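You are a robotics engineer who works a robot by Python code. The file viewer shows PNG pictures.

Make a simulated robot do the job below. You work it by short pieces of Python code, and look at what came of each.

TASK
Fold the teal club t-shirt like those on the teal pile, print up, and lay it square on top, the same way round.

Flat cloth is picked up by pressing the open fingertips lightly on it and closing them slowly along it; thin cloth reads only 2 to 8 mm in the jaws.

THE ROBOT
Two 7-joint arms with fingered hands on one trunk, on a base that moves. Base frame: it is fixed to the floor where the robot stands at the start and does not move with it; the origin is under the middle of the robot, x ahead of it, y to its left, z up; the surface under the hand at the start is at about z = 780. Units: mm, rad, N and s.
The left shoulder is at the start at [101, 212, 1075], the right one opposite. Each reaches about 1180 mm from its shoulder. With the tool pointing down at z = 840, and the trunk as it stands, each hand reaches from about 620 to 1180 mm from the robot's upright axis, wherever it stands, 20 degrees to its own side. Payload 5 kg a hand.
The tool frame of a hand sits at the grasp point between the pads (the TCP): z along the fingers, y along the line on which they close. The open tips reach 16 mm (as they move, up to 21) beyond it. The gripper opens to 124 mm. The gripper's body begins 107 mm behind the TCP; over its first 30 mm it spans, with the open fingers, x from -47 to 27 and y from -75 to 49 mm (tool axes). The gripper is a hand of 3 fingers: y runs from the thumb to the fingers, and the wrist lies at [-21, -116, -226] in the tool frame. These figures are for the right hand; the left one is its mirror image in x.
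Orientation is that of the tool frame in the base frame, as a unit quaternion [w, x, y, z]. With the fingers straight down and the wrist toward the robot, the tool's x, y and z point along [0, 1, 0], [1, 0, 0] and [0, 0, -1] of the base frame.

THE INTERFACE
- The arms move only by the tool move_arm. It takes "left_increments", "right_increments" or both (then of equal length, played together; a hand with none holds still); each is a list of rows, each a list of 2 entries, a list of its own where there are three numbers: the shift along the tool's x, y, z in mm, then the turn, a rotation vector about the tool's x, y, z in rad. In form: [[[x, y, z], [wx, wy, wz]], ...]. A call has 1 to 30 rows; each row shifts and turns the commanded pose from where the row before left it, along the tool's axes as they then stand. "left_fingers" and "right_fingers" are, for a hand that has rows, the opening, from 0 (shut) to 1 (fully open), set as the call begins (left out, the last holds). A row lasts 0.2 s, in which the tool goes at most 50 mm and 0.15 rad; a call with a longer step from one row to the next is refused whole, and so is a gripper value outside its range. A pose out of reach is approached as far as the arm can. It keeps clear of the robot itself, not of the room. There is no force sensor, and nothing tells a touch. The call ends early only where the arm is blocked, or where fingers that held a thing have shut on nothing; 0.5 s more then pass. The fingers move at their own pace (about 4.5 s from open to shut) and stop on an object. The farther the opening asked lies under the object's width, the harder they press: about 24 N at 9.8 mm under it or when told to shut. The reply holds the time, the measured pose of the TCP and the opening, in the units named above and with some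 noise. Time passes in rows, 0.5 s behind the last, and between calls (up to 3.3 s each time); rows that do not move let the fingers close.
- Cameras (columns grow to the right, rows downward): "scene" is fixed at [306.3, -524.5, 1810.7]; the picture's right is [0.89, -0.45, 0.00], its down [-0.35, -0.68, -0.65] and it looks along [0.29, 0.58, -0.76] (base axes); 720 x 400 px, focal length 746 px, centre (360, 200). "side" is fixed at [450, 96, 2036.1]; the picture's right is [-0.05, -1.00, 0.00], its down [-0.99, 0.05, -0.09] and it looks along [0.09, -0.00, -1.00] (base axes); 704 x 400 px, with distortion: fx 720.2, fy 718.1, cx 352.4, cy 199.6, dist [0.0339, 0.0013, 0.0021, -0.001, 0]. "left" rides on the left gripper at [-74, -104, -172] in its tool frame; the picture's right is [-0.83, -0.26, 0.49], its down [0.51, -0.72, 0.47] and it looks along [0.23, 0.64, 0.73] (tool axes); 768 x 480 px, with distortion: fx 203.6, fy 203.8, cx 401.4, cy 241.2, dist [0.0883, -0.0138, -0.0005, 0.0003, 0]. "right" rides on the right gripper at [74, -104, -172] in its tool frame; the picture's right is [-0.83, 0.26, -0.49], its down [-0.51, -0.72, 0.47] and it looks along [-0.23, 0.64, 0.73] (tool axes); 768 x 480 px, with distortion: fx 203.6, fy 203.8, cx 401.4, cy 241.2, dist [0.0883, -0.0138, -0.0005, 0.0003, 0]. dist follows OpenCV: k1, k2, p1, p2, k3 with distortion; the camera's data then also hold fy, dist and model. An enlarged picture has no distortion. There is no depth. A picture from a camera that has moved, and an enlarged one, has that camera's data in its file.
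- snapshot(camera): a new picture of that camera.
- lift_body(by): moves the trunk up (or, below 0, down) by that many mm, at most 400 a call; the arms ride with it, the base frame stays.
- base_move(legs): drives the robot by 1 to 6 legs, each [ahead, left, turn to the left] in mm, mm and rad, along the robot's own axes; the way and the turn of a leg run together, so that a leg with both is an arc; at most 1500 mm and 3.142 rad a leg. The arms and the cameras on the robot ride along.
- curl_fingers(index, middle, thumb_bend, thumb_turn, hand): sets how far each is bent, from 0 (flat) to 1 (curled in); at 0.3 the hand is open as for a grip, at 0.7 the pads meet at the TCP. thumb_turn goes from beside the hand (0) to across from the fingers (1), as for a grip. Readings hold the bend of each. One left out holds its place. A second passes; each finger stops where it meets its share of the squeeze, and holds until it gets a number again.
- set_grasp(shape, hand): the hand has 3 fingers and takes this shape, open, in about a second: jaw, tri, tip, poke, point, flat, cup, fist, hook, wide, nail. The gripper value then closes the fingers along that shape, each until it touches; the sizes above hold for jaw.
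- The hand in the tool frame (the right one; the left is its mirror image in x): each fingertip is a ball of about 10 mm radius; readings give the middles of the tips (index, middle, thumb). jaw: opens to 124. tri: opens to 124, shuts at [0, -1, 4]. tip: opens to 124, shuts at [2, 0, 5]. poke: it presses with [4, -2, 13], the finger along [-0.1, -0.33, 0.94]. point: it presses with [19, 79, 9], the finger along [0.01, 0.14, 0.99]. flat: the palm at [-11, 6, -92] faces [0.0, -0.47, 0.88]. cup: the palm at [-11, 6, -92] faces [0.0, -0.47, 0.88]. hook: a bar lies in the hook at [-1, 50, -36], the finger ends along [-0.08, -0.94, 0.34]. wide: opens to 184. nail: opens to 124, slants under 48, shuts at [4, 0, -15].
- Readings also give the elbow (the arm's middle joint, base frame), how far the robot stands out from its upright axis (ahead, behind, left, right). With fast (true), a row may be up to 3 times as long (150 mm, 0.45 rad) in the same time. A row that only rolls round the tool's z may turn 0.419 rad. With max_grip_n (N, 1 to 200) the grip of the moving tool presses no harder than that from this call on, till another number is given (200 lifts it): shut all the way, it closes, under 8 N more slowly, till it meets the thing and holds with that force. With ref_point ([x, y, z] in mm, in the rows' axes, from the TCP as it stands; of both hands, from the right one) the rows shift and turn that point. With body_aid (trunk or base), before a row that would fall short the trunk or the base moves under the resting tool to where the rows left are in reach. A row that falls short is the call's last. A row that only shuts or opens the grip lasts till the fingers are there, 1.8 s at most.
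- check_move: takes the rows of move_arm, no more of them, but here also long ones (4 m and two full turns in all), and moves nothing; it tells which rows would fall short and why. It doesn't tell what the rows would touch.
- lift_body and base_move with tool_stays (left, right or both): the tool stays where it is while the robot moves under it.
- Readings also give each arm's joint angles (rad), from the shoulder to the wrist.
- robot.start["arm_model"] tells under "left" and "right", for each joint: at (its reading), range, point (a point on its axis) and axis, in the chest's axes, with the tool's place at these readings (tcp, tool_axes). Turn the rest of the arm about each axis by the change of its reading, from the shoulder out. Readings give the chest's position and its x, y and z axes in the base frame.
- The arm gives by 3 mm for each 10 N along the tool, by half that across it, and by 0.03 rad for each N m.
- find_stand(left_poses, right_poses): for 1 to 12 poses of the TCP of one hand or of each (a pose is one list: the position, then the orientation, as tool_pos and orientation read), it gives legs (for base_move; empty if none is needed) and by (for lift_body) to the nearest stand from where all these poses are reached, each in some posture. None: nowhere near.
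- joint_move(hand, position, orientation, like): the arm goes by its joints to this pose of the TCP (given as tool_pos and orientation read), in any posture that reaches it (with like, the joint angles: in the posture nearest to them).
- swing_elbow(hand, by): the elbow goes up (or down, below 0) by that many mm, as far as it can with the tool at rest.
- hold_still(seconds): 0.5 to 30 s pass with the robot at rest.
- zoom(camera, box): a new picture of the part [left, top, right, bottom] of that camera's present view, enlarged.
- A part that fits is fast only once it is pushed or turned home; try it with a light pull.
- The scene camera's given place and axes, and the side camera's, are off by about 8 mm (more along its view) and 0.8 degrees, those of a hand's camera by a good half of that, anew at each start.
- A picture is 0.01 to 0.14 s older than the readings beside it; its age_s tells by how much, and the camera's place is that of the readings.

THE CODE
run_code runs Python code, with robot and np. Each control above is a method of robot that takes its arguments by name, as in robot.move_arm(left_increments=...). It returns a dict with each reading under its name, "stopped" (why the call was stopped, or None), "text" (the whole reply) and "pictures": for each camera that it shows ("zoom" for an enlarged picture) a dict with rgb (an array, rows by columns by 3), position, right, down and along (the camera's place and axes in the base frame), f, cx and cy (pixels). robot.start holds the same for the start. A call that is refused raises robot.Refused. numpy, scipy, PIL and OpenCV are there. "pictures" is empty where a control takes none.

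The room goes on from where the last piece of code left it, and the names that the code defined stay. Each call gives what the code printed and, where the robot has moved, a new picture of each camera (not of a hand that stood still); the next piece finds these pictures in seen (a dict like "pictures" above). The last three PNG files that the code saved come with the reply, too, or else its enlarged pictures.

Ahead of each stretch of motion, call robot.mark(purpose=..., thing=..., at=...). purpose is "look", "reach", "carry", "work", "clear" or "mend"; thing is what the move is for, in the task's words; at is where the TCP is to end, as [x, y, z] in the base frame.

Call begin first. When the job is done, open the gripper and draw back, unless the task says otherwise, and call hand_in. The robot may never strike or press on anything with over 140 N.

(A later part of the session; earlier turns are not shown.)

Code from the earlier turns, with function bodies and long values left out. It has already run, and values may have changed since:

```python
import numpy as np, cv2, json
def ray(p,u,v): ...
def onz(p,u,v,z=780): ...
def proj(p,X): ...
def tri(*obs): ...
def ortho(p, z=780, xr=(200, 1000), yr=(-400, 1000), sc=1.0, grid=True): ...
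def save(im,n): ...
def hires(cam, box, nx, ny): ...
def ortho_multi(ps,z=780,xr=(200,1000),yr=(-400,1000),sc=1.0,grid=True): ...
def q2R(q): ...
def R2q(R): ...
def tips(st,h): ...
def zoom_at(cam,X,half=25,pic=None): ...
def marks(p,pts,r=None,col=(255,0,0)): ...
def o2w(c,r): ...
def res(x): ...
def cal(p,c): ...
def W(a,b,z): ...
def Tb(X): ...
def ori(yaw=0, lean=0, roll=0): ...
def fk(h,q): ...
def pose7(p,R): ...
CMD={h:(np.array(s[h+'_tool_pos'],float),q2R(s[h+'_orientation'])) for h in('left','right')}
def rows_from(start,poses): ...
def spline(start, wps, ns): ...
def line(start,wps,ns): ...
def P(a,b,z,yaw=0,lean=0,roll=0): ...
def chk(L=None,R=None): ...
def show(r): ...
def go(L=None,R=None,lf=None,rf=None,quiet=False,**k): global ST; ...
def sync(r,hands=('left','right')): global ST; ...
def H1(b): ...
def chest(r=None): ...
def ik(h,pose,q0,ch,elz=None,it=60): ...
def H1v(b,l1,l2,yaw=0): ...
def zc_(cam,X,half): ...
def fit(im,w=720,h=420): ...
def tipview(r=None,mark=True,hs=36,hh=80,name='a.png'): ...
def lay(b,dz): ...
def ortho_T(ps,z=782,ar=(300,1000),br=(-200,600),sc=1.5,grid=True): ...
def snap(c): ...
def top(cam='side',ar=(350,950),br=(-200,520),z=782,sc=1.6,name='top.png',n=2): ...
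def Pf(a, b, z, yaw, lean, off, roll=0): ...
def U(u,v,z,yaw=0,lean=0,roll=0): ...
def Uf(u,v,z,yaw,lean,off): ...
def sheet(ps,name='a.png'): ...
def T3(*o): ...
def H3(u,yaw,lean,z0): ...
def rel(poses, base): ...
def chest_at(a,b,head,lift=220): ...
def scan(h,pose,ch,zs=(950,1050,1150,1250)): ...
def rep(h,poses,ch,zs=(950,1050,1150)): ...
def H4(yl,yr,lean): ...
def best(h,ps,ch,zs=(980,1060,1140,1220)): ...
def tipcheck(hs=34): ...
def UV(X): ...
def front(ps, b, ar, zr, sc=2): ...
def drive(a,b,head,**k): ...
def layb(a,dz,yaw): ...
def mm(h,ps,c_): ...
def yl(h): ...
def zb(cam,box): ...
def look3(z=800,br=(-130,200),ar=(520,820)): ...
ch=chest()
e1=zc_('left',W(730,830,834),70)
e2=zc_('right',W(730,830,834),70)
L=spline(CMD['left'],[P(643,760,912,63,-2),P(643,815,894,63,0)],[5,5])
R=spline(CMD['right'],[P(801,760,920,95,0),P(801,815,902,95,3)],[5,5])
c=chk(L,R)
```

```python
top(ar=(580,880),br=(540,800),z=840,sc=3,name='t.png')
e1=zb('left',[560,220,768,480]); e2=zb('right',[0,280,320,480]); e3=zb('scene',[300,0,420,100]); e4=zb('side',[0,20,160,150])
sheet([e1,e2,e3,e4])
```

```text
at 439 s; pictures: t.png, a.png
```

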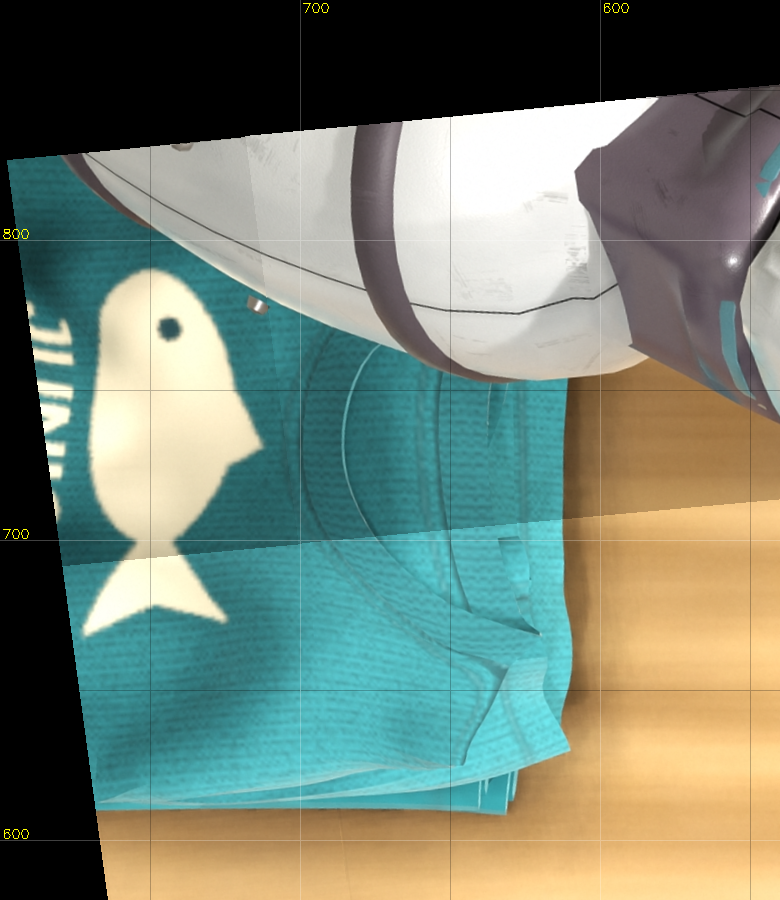

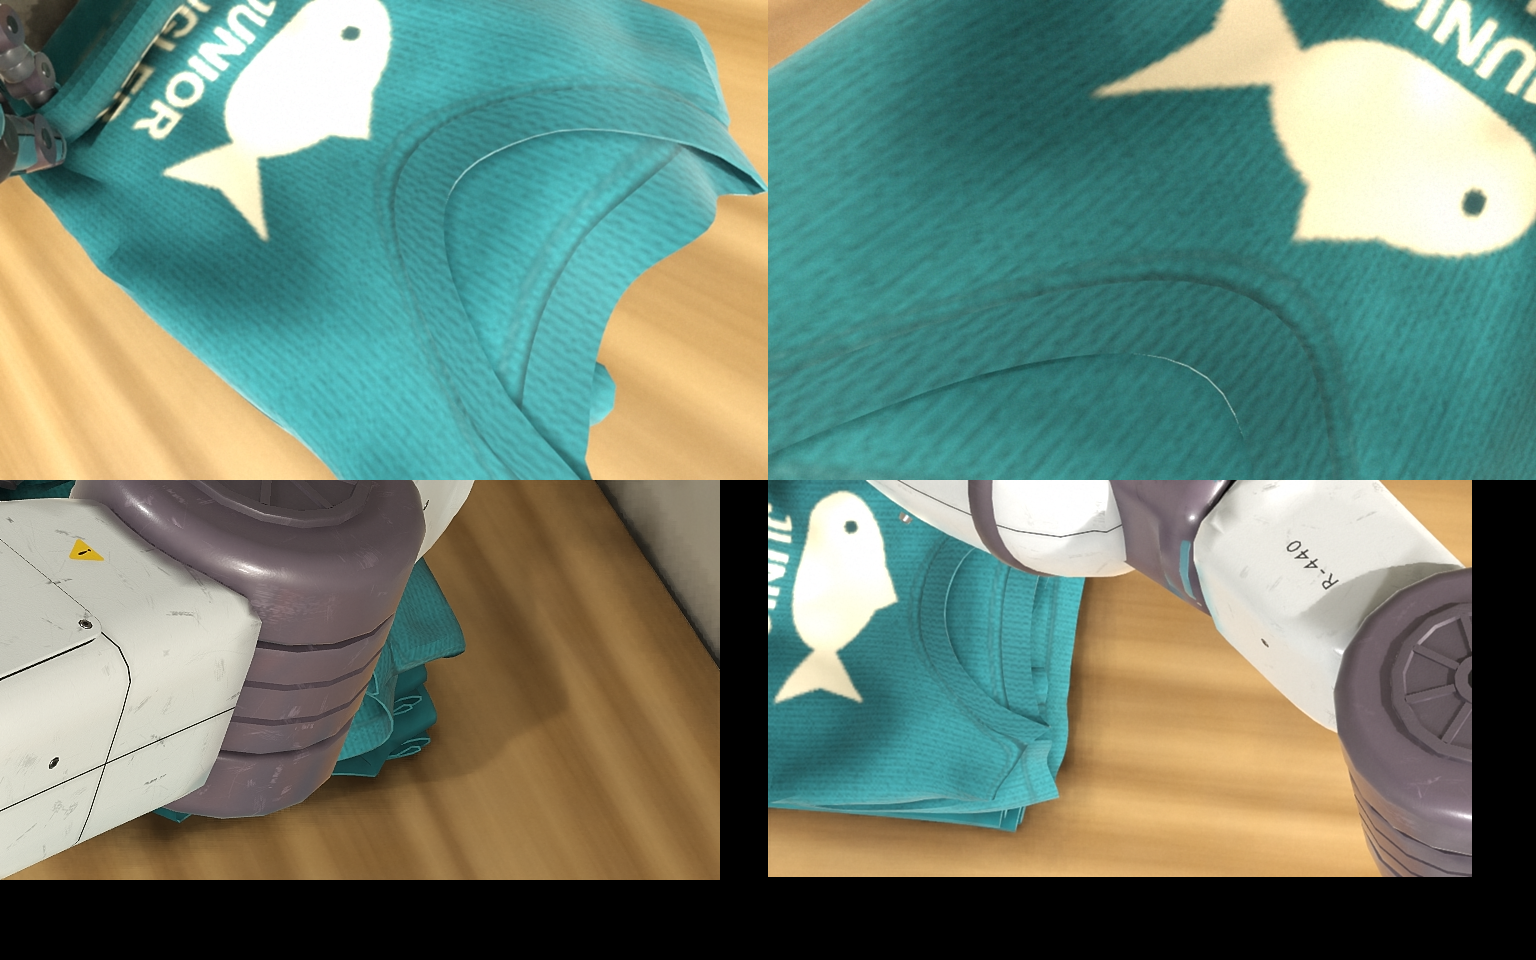

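```python
robot.mark(purpose='carry',thing='teal club t-shirt',at=W(800,858,868).tolist())
L=spline(CMD['left'],[P(642,845,878,63,6),P(642,858,860,63,9)],[4,4])
R=spline(CMD['right'],[P(800,845,886,95,7),P(800,858,868,95,9)],[4,4])
c=chk(L,R)
if 'every row is in reach' in c['text']:
    r=go(L,R); seen=r['pictures']
    sheet([zc_('left',W(730,790,850),130),zc_('right',W(700,790,850),130),zb('scene',[250,0,420,100]),zb('side',[0,0,170,150])])
    top(ar=(580,880),br=(540,800),z=840,sc=3,name='t.png')
```

```text
every row is in reach
left fingertips at the last pose, as now bent (base frame): [[771.0, 755.0, 855.0], [747.0, 770.0, 855.0], [750.0, 743.0, 853.0]]
right fingertips at the last pose, as now bent (base frame): [[909.0, 740.0, 864.0], [931.0, 739.0, 864.0], [915.0, 717.0, 861.0]]
left tcp [642.4 856.7 862.7] err [ 0.4 -1.3  2.7] [ 0.   -0.   -0.01] w 0.0 elb [ 135.  804. 1185.] 
   tips [[-11.4, 4.1, 5.5], [15.8, 1.8, 4.9], [-1.8, -17.8, 4.6]] bend [0.7, 0.71, 0.66, 1.0] q [1.716, 0.384, -1.7, 1.346, 0.567, -1.232, 1.611]
right tcp [799.2 857.4 871.1] err [-0.8 -0.6  3.1] [-0.  0.  0.] w 0.0 elb [ 558.  376. 1163.] 
   tips [[5.9, 3.9, 5.0], [-16.6, 3.7, 5.0], [-1.8, -18.5, 4.0]] bend [0.69, 0.71, 0.66, 1.0] q [1.639, 0.136, -1.175, 0.365, 1.796, -0.855, -1.002]
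t 440.7 stopped None base [43.1, 196.2, 0.609] chest [73.4, 217.4, 1303.1] [0.7619, 0.5326, -0.3685] out [1070.0, 260.0, 450.0, 340.0]
at 447 s; pictures: scene, right, left, side, a.png, t.png
```

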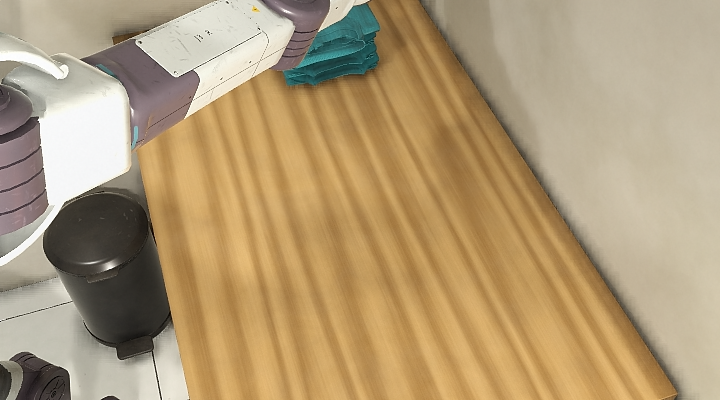

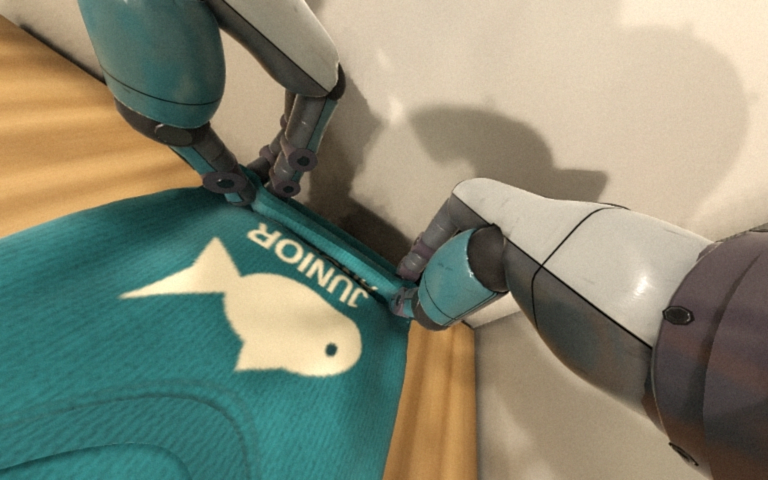

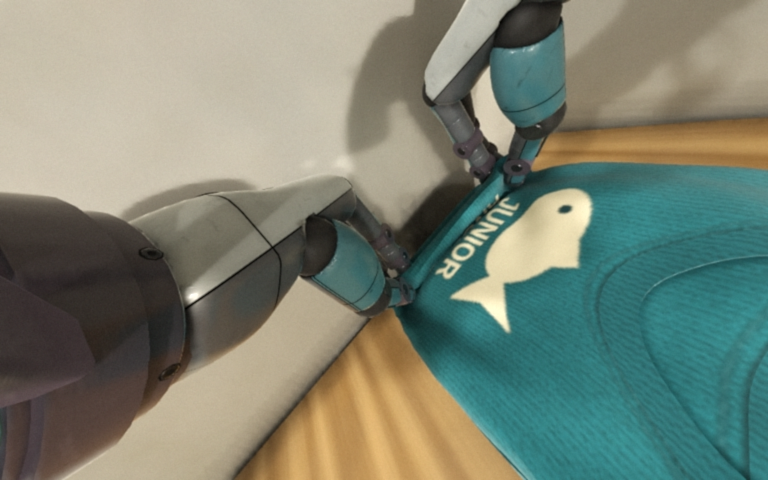

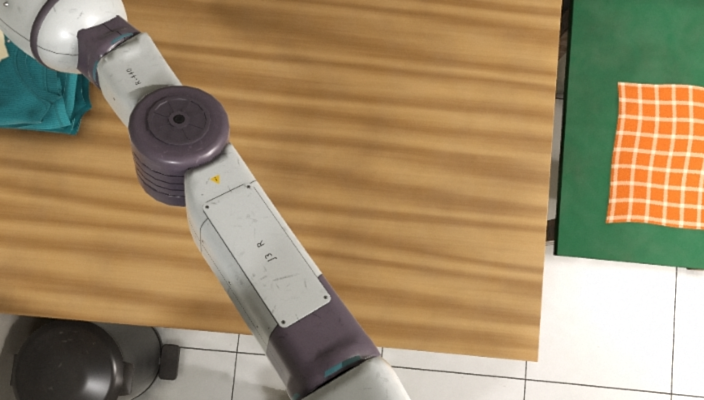

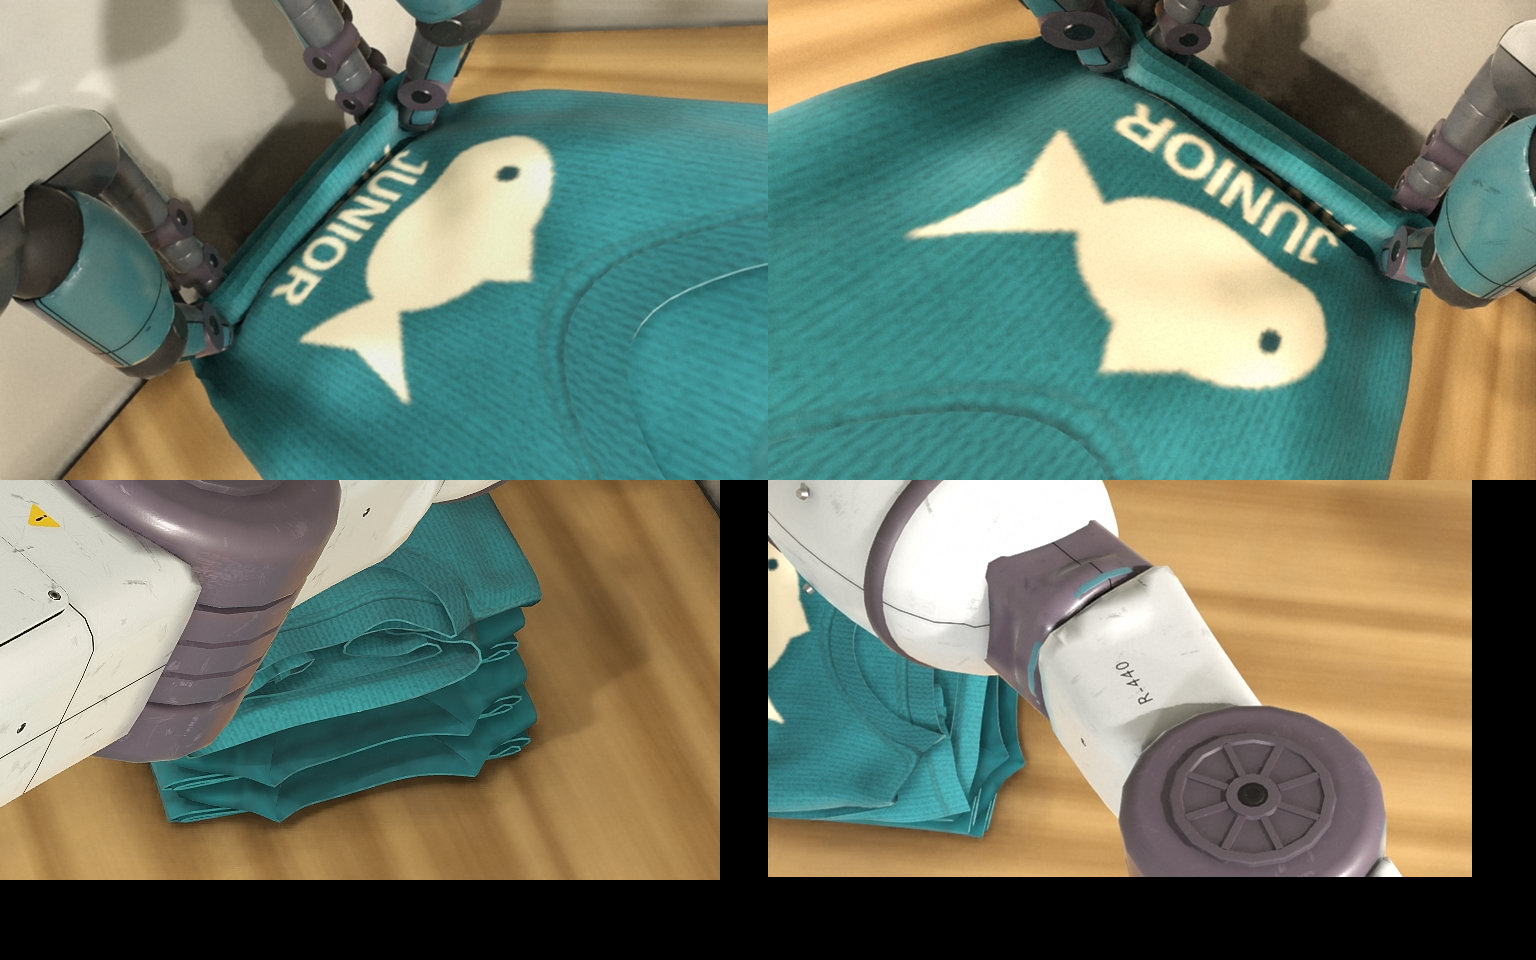

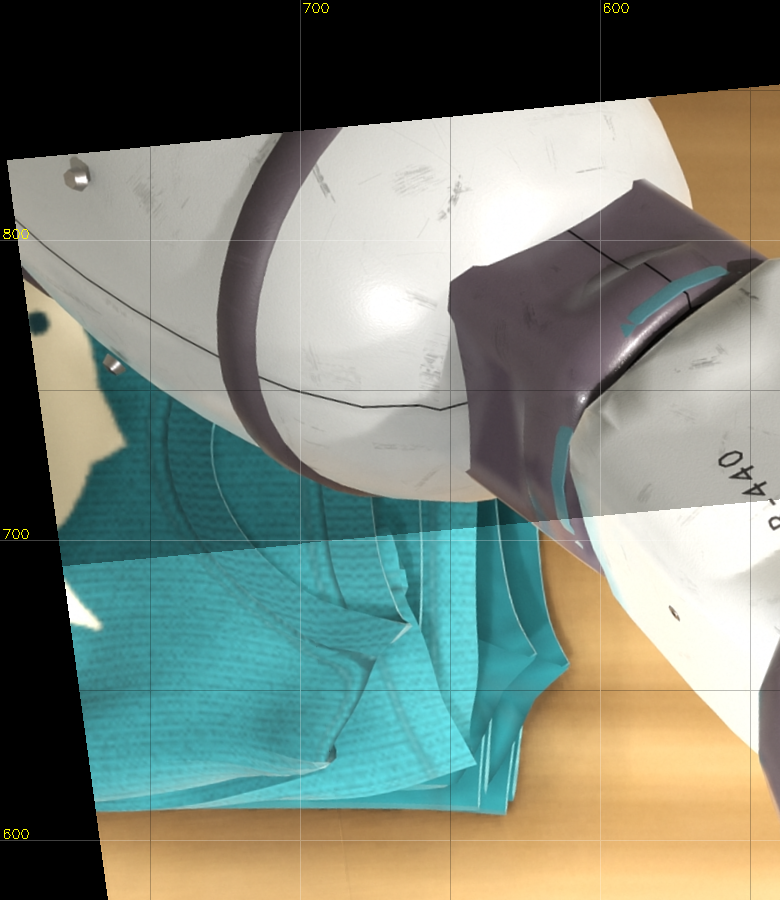

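```python
pl=snap('left'); pr=snap('right')
print([np.round(Tb(onz(pl,u,v,779))) for u,v in [(238,476),(300,396),(362,320)]])
print([np.round(Tb(onz(pr,u,v,787))) for u,v in [(3,17),(50,45),(105,82),(430,322),(472,324)]])
e1=zb('left',[200,120,440,330]); e2=zb('right',[200,20,440,220]); e3=zb('right',[380,160,600,340]); e4=zb('left',[380,0,600,180])
sheet([e1,e2,e3,e4])
```

```text
[array([325., 931., 779.]), array([428., 938., 779.]), array([555., 942., 779.])]
[array([312., 942., 787.]), array([354., 946., 787.]), array([409., 945., 787.]), array([889., 899., 787.]), array([970., 942., 787.])]
at 453 s; pictures: a.png
```

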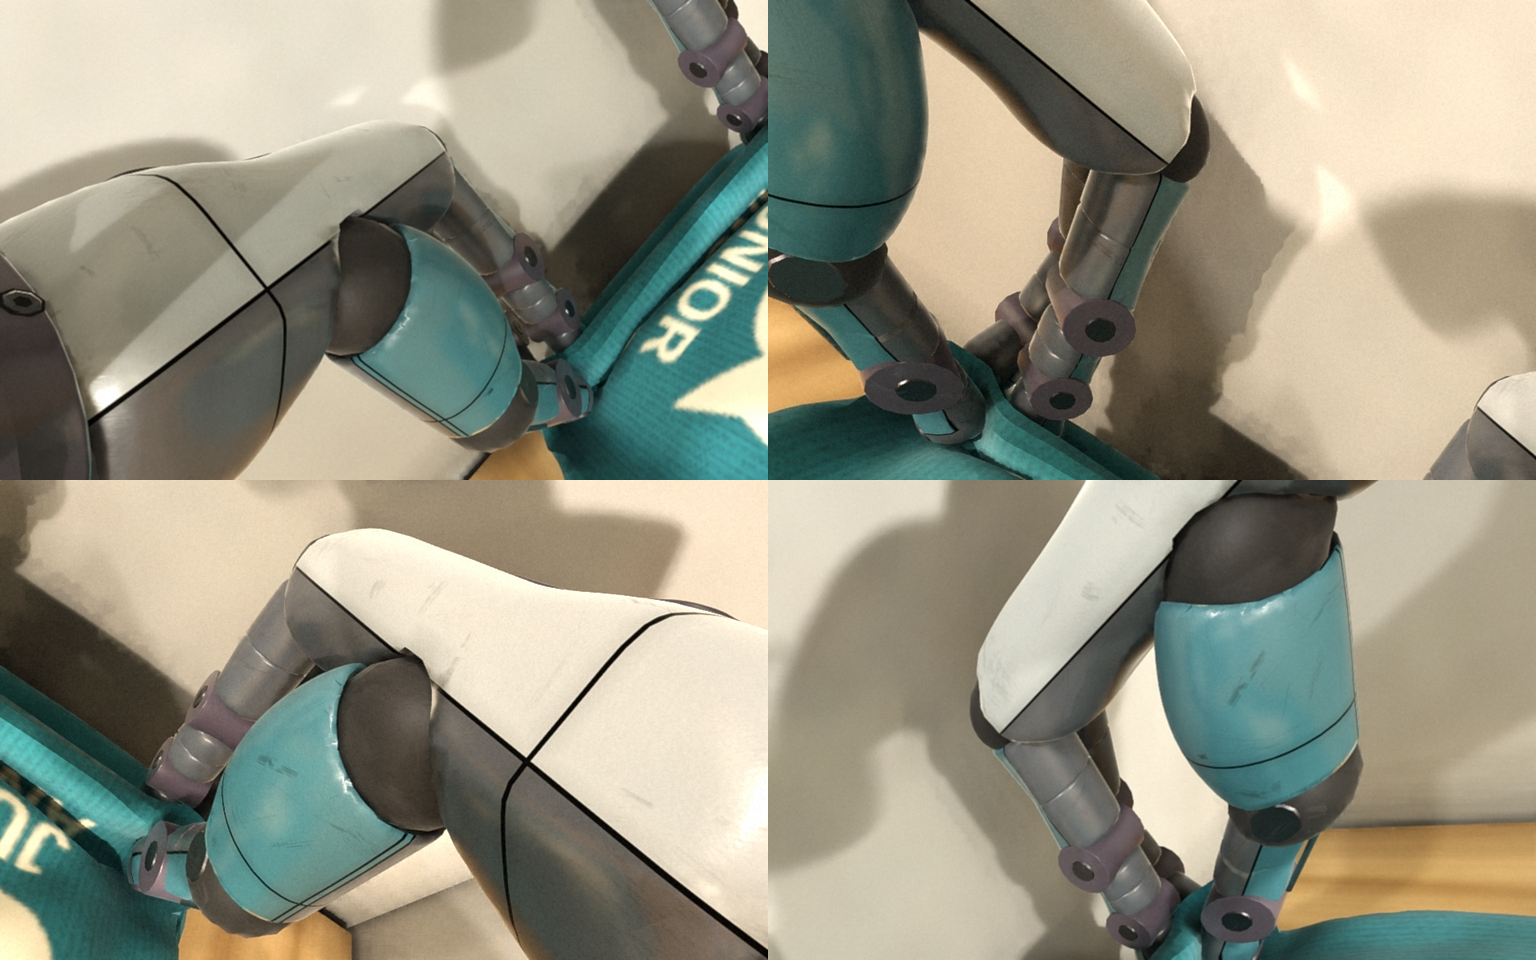

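```python
robot.mark(purpose='carry',thing='teal club t-shirt',at=W(801,870,877).tolist())
L=spline(CMD['left'],[P(642.5,861,870,63,13),P(643,870,869,63,17)],[2,3])
R=spline(CMD['right'],[P(800.5,861,878,95,13),P(801,870,877,95,17)],[2,3])
c=chk(L,R)
if 'every row is in reach' in c['text']:
    r=go(L,R,quiet=True)
    if not r['stopped']:
        robot.mark(purpose='clear',thing='teal club t-shirt',at=W(801,870,880).tolist())
        r=go(line(CMD['left'],[P(643,870,872,63,17)],[5]),line(CMD['right'],[P(801,870,880,95,17)],[5]),lf=0.2,rf=0.2)
    seen=r['pictures']
    sheet([zc_('left',W(730,830,850),110),zc_('right',W(700,830,850),110),zb('scene',[250,0,420,100]),zb('side',[0,0,170,150])])
```

```text
every row is in reach
left fingertips at the last pose, as now bent (base frame): [[774.0, 767.0, 865.0], [750.0, 782.0, 864.0], [753.0, 756.0, 860.0]]
right fingertips at the last pose, as now bent (base frame): [[911.0, 753.0, 874.0], [933.0, 751.0, 874.0], [918.0, 731.0, 868.0]]
left tcp [643.4 871.  871.6] err [ 0.4  1.  -0.4] [0. 0. 0.] w 21.6 elb [ 129.  807. 1182.] 
   tips [[-8.2, 20.1, 4.3], [14.8, 19.7, 3.7], [-0.5, -17.1, 2.4]] bend [0.64, 0.65, 0.64, 1.0] q [1.712, 0.396, -1.728, 1.389, 0.405, -1.26, 1.695]
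right tcp [801.2 870.  881. ] err [ 0.2 -0.   1. ] [-0.  0. -0.] w 21.4 elb [ 568.  354. 1143.] 
   tips [[9.0, 17.5, 3.9], [-15.5, 19.0, 3.6], [-0.3, -16.5, 2.1]] bend [0.66, 0.64, 0.63, 1.0] q [1.59, 0.183, -1.084, 0.456, 1.85, -0.789, -1.079]
t 457.8 stopped None base [43.2, 196.3, 0.609] chest [74.5, 218.9, 1302.6] [0.7614, 0.532, -0.3704] out [1090.0, 260.0, 450.0, 360.0]
at 460 s; pictures: scene, right, left, side, a.png
```

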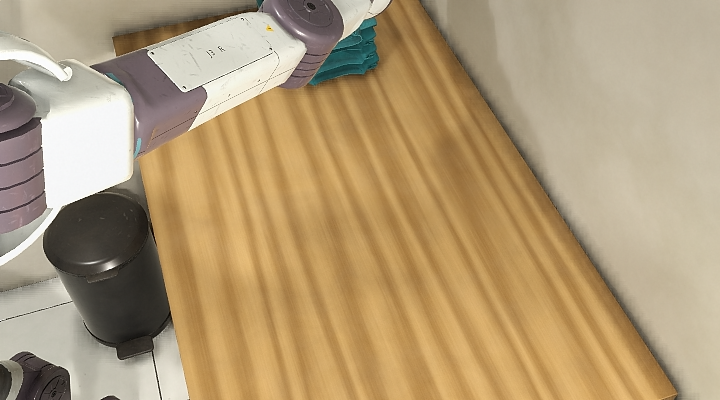

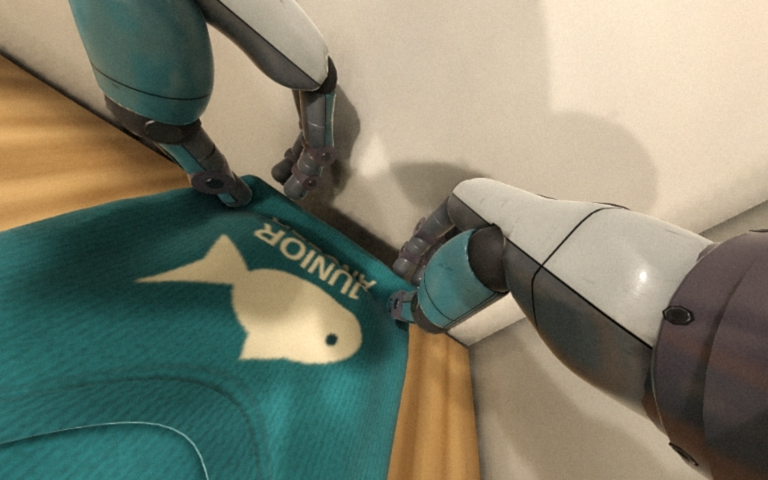

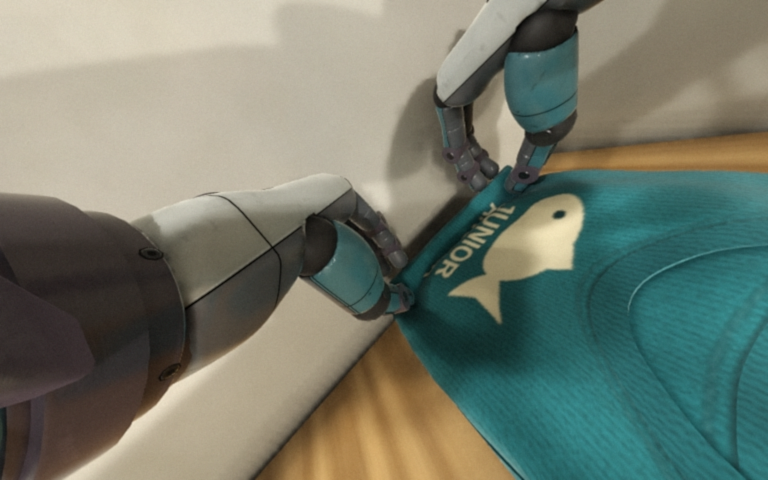

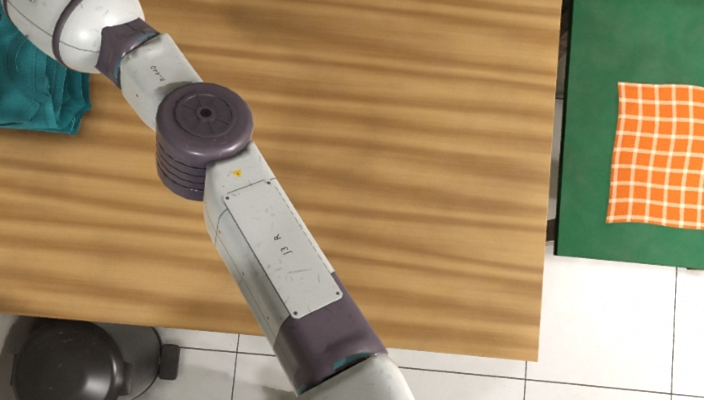

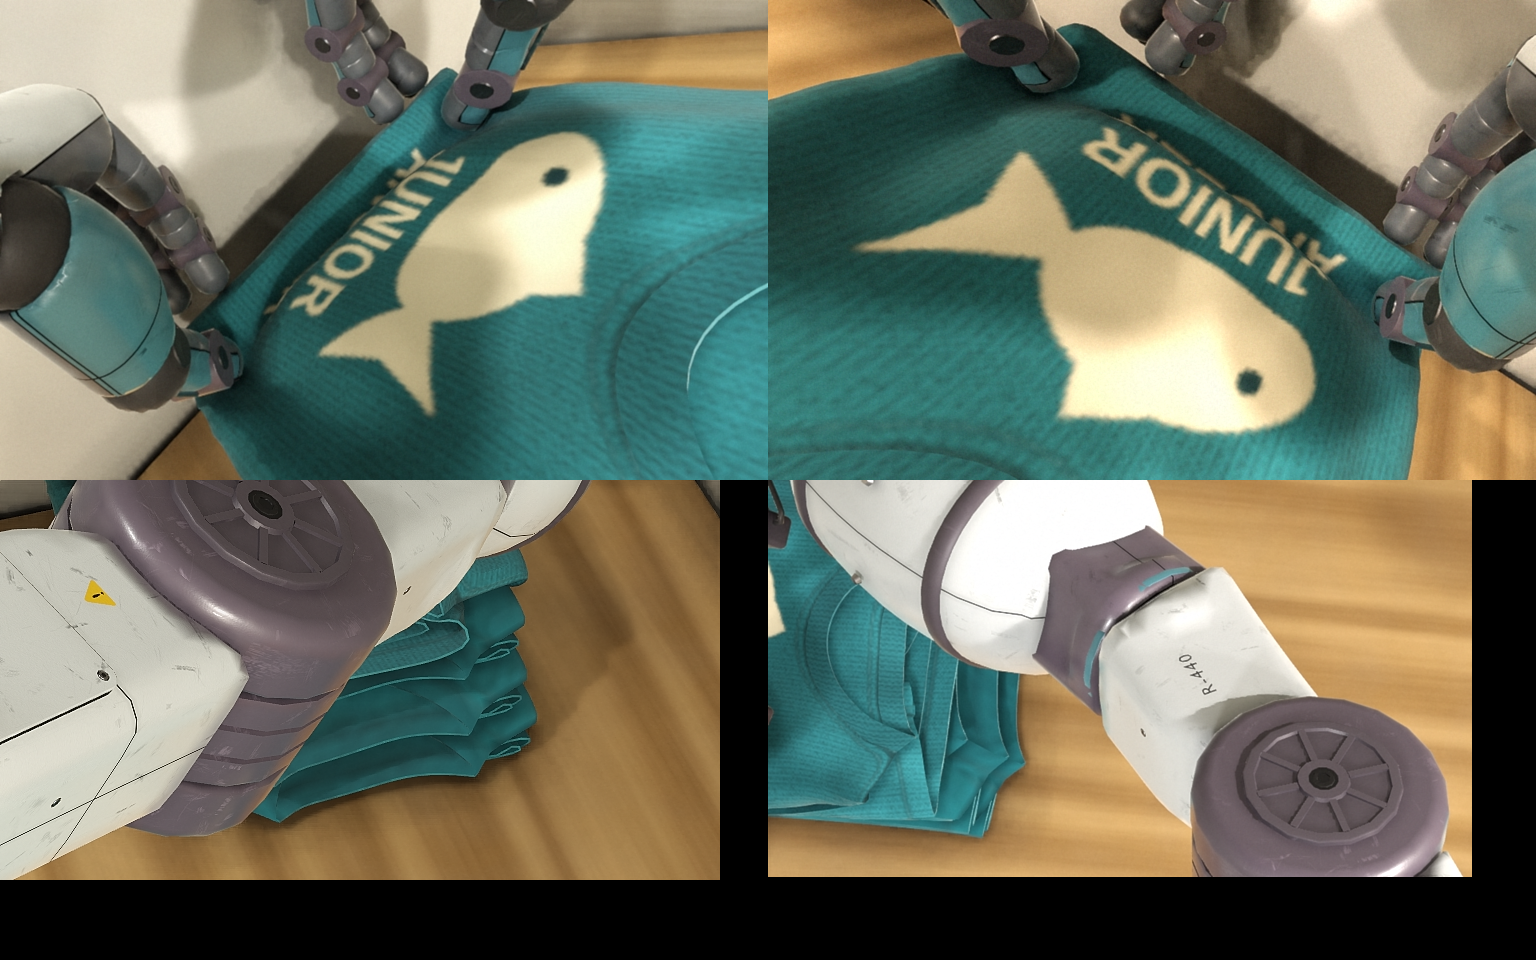

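```python
robot.mark(purpose='clear',thing='teal club t-shirt',at=W(805,685,945).tolist())
L=spline(CMD['left'],[P(643,868,915,63,16),P(640,800,940,63,10),P(637,685,937,63,3)],[3,3,5])
R=spline(CMD['right'],[P(801,868,923,95,16),P(803,800,948,95,10),P(805,685,945,95,3)],[3,3,5])
c=chk(L,R)
if 'every row is in reach' in c['text']:
    r=go(L,R); seen=r['pictures']
    e1=zc_('left',W(730,750,860),130); e2=zc_('right',W(700,750,860),130); e3=zb('scene',[240,0,420,100]); e4=zb('side',[0,0,170,150])
    sheet([e1,e2,e3,e4])
    save(np.hstack([ortho_T([e1],862,(580,870),(600,930),2.2),ortho_T([e2],870,(580,870),(600,930),2.2)]),'b.png')
```

```text
every row is in reach
left fingertips at the last pose, as now bent (base frame): [[748.0, 601.0, 933.0], [729.0, 615.0, 933.0], [716.0, 570.0, 932.0]]
right fingertips at the last pose, as now bent (base frame): [[887.0, 583.0, 941.0], [912.0, 581.0, 941.0], [894.0, 545.0, 941.0]]
left tcp [637.9 685.2 936.5] err [ 0.9  0.2 -0.5] [-0. -0. -0.] w 22.3 elb [ 172.  789. 1210.] 
   tips [[-8.1, 21.6, 5.5], [15.0, 22.0, 5.5], [0.0, -22.7, 3.3]] bend [0.62, 0.62, 0.63, 1.0] q [1.773, 0.304, -1.635, 1.613, 0.698, -1.55, 1.721]
right tcp [805.6 684.5 945.1] err [ 0.6 -0.5  0.1] [-0.  0. -0.] w 24.2 elb [ 664.  152. 1190.] 
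   tips [[8.7, 22.0, 4.2], [-15.9, 22.2, 5.1], [0.1, -23.7, 3.6]] bend [0.62, 0.62, 0.62, 1.0] q [1.663, 0.667, -1.34, 1.182, 1.682, -0.901, -0.539]
t 463.5 stopped None base [43.1, 196.3, 0.609] chest [74.7, 219.2, 1302.2] [0.7611, 0.5318, -0.3714] out [970.0, 260.0, 400.0, 570.0]
at 464 s; pictures: scene, right, left, side, a.png, b.png
```

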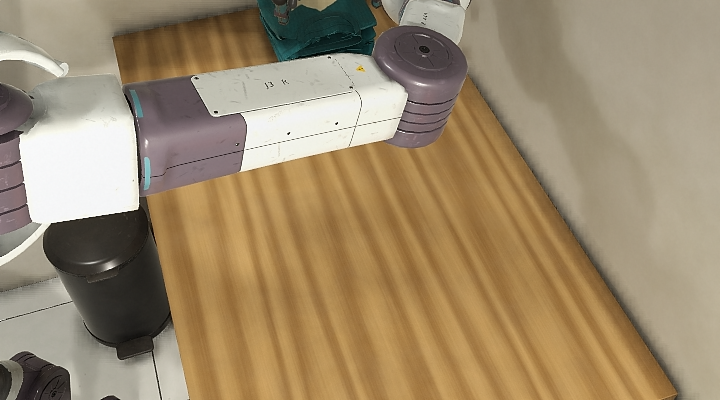

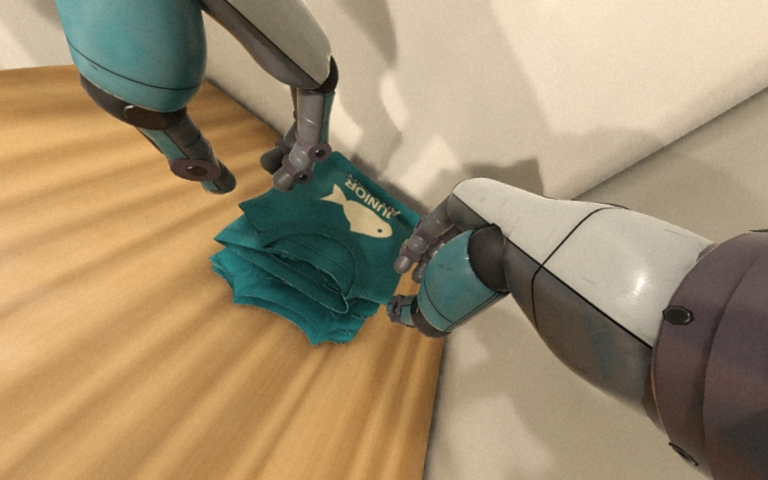

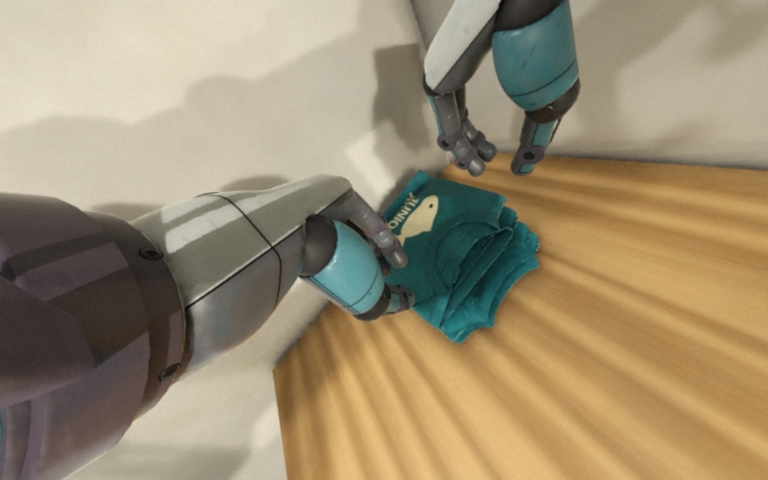

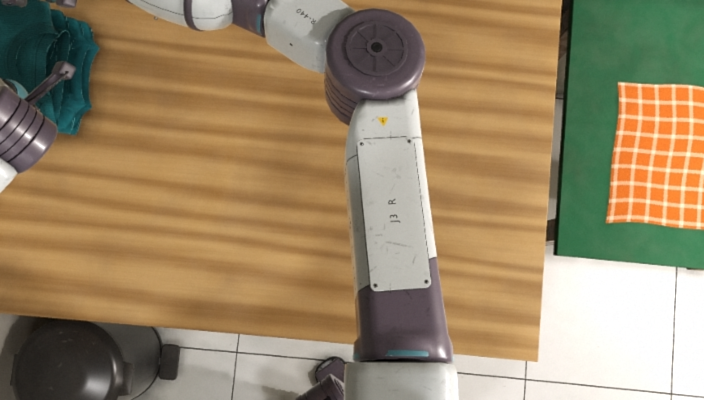

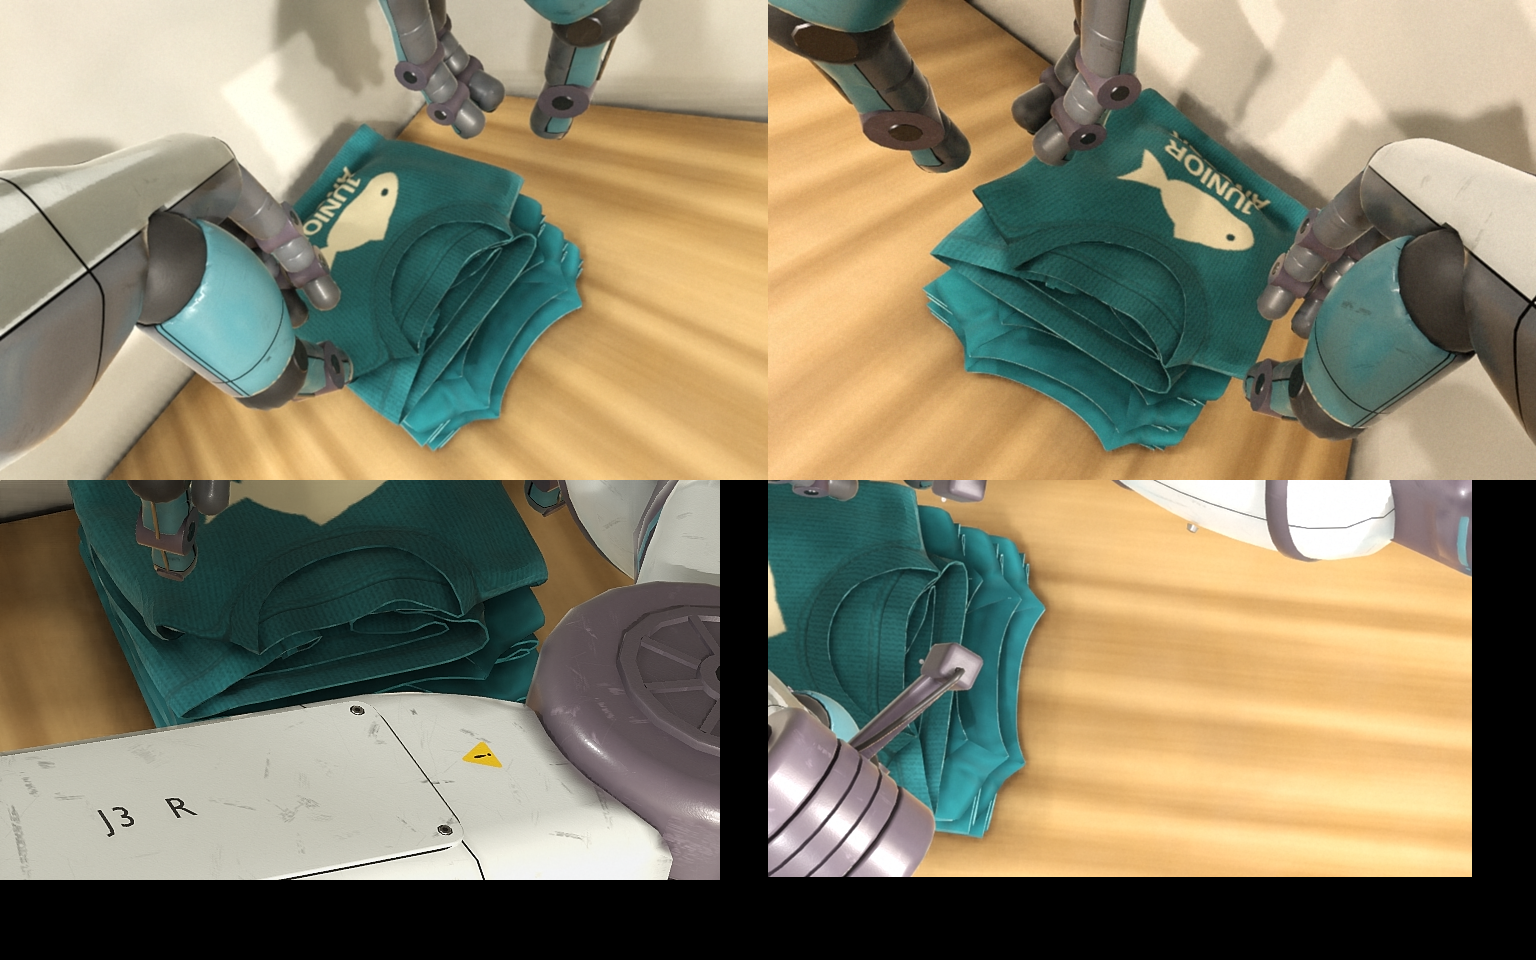

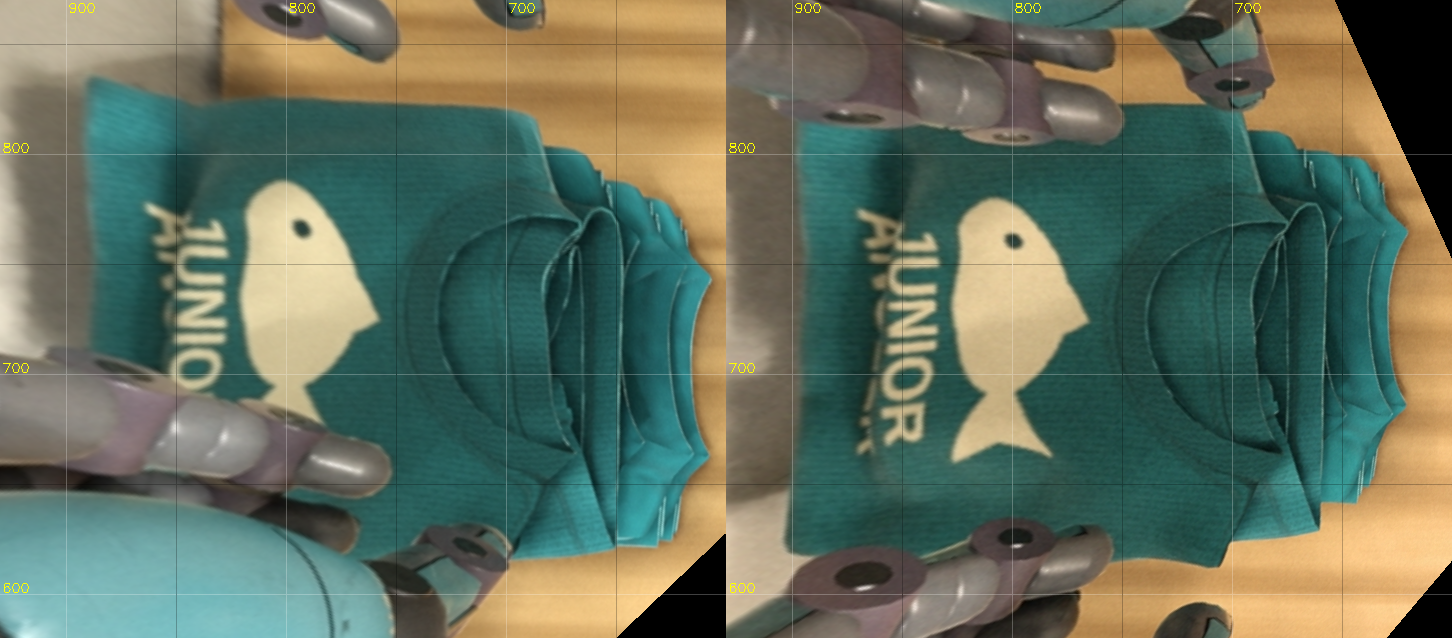

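```python
F={'nearsh':[None,(207,188),(157,146),None],'farsh':[(522,179),None,(547,100),(146,10)],'nearcol':[(418,354),(248,266),(258,173),None],
'farcol':[None,(399,364),(474,136),(171,92)],'nearhem':[(404,424),(162,253),(183,240),(168,340)],'eye':[(384,192),(462,237),None,None],'fin':[(384,240),(407,237),(321,45),(20,150)],
'tail':[None,(348,178),(204,44),None]}
E=[e1,e2,e3,e4]
for k,v in F.items():
    print(k,end=' '); T3(*[(e,*x) for e,x in zip(E,v) if x])
    if v[2] and v[3]: print('   fixed',end=' '); T3((e3,*v[2]),(e4,*v[3]))
sheet([zc_('right',W(640,690,860),50),zc_('left',W(805,690,860),50),zc_('right',W(700,860,860),60),zc_('left',W(780,860,860),60)])
```

```text
nearsh [618.21 701.31 873.19] [array([-0.3,  9.1]), array([-7.3, -8. ])]
farsh [827.25 699.67 845.46] [array([-1.8,  0.1]), array([ 1.7, -0.7]), array([2.1, 0.8])]
   fixed [827.82 702.07 843.25] [array([ 1.1, -0.2]), array([-0.1,  0.8])]
nearcol [663.71 676.2  860.4 ] [array([-7.3, -4.2]), array([-5. , 12.3]), array([-3.6, -2.9])]
farcol [774.93 680.1  850.37] [array([ 0.5, 10.5]), array([-9.1, -0.8]), array([-6.1, -1.6])]
   fixed [775.84 674.95 852.66] [array([-4.1,  1.3]), array([ 0.7, -3.4])]
nearhem [619.32 663.43 839.97] [array([-8.4, -2.6]), array([-6.4, 14.4]), array([-5.2, -2.4]), array([-1.7, -3.3])]
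   fixed [619.61 662.52 838.46] [array([-4.,  1.]), array([ 0.7, -3.2])]
eye [759.52 784.43 878.27] [array([-4.8, -3.1]), array([-3.1,  5.6])]
fin [724.83 761.73 862.82] [array([-4.4, -2.6]), array([-5.2,  8.6]), array([ 0. , -3.6]), array([-2.9,  0. ])]
   fixed [724.91 760.63 861.43] [array([ 0.9, -0.1]), array([-0.1,  0.7])]
tail [664.64 776.97 869.08] [array([-0.8,  5.4]), array([-4.6, -6.4])]
at 464 s; pictures: a.png
```

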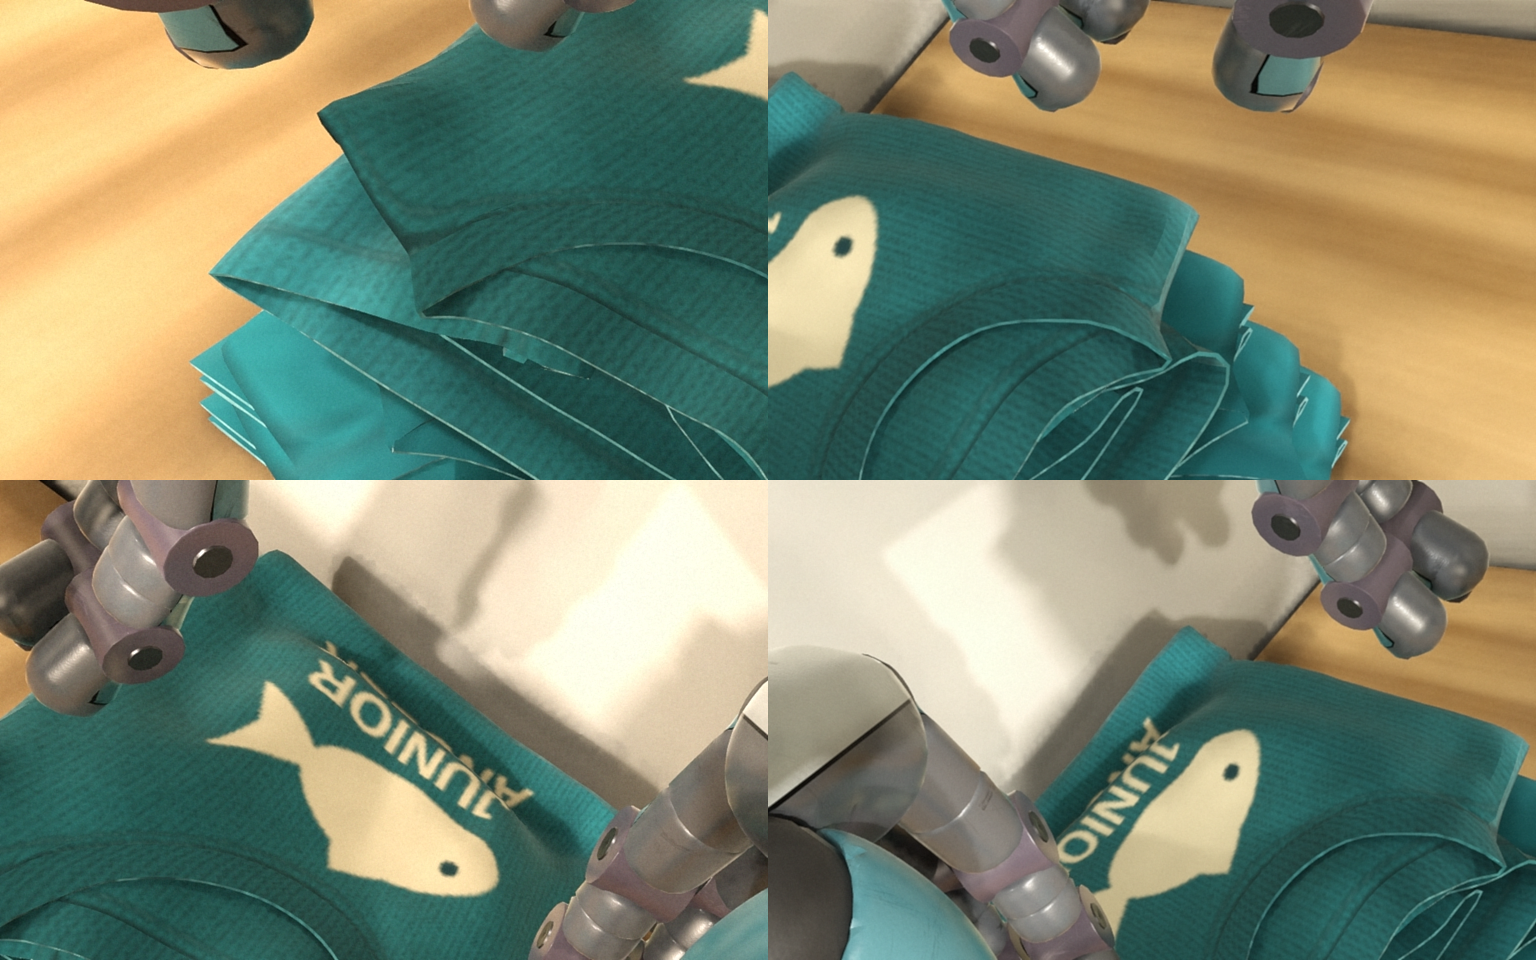

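```python
il=[-8.1,21.6,5.5]; ir=[8.7,22,4.2]
robot.mark(purpose='reach',thing='shoulders of the teal t-shirt',at=(Pf(801,721,856,94,-15,ir)[0]).tolist())
L=spline(CMD['left'],[Pf(650,719,895,70,-17,il),Pf(650,719,870,70,-17,il),Pf(650,719,854,70,-17,il)],[4,2,3])
R=spline(CMD['right'],[Pf(801,724,897,94,-15,ir),Pf(801,724,872,94,-15,ir),Pf(801,724,855,94,-15,ir)],[4,2,3])
c=chk(L,R)
if 'every row is in reach' in c['text']:
    r=go(L,R); seen=r['pictures']
    sheet([zc_('right',W(650,700,850),60),zc_('left',W(795,700,850),60),zc_('left',W(650,700,850),70),zc_('right',W(795,700,850),70)])
```

```text
every row is in reach
left fingertips at the last pose, as now bent (base frame): [[746.0, 620.0, 854.0], [726.0, 631.0, 854.0], [719.0, 586.0, 868.0]]
right fingertips at the last pose, as now bent (base frame): [[896.0, 603.0, 854.0], [921.0, 601.0, 854.0], [902.0, 558.0, 868.0]]
left tcp [636.5 704.2 867.5] err [0.6 0.3 1.9] [-0. -0.  0.] w 22.6 elb [ 173.  776. 1167.] 
   tips [[-8.3, 21.4, 4.8], [16.9, 21.8, 4.4], [1.1, -23.1, 3.7]] bend [0.63, 0.62, 0.63, 1.0] q [1.674, 0.283, -1.531, 1.351, 0.967, -1.468, 1.58]
right tcp [811.4 705.8 868.9] err [0.3 1.4 4.1] [-0.01 -0.   -0.  ] w 24.7 elb [ 632.  267. 1185.] 
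   tips [[9.4, 19.9, 5.9], [-15.9, 22.2, 5.1], [0.1, -23.7, 3.6]] bend [0.63, 0.62, 0.62, 1.0] q [1.696, 0.419, -1.445, 0.829, 1.585, -1.089, -0.545]
t 465.8 stopped None base [43.1, 196.3, 0.61] chest [73.6, 219.0, 1302.1] [0.7612, 0.5319, -0.3709] out [1000.0, 260.0, 400.0, 450.0]
at 466 s; pictures: scene, right, left, side, a.png
```

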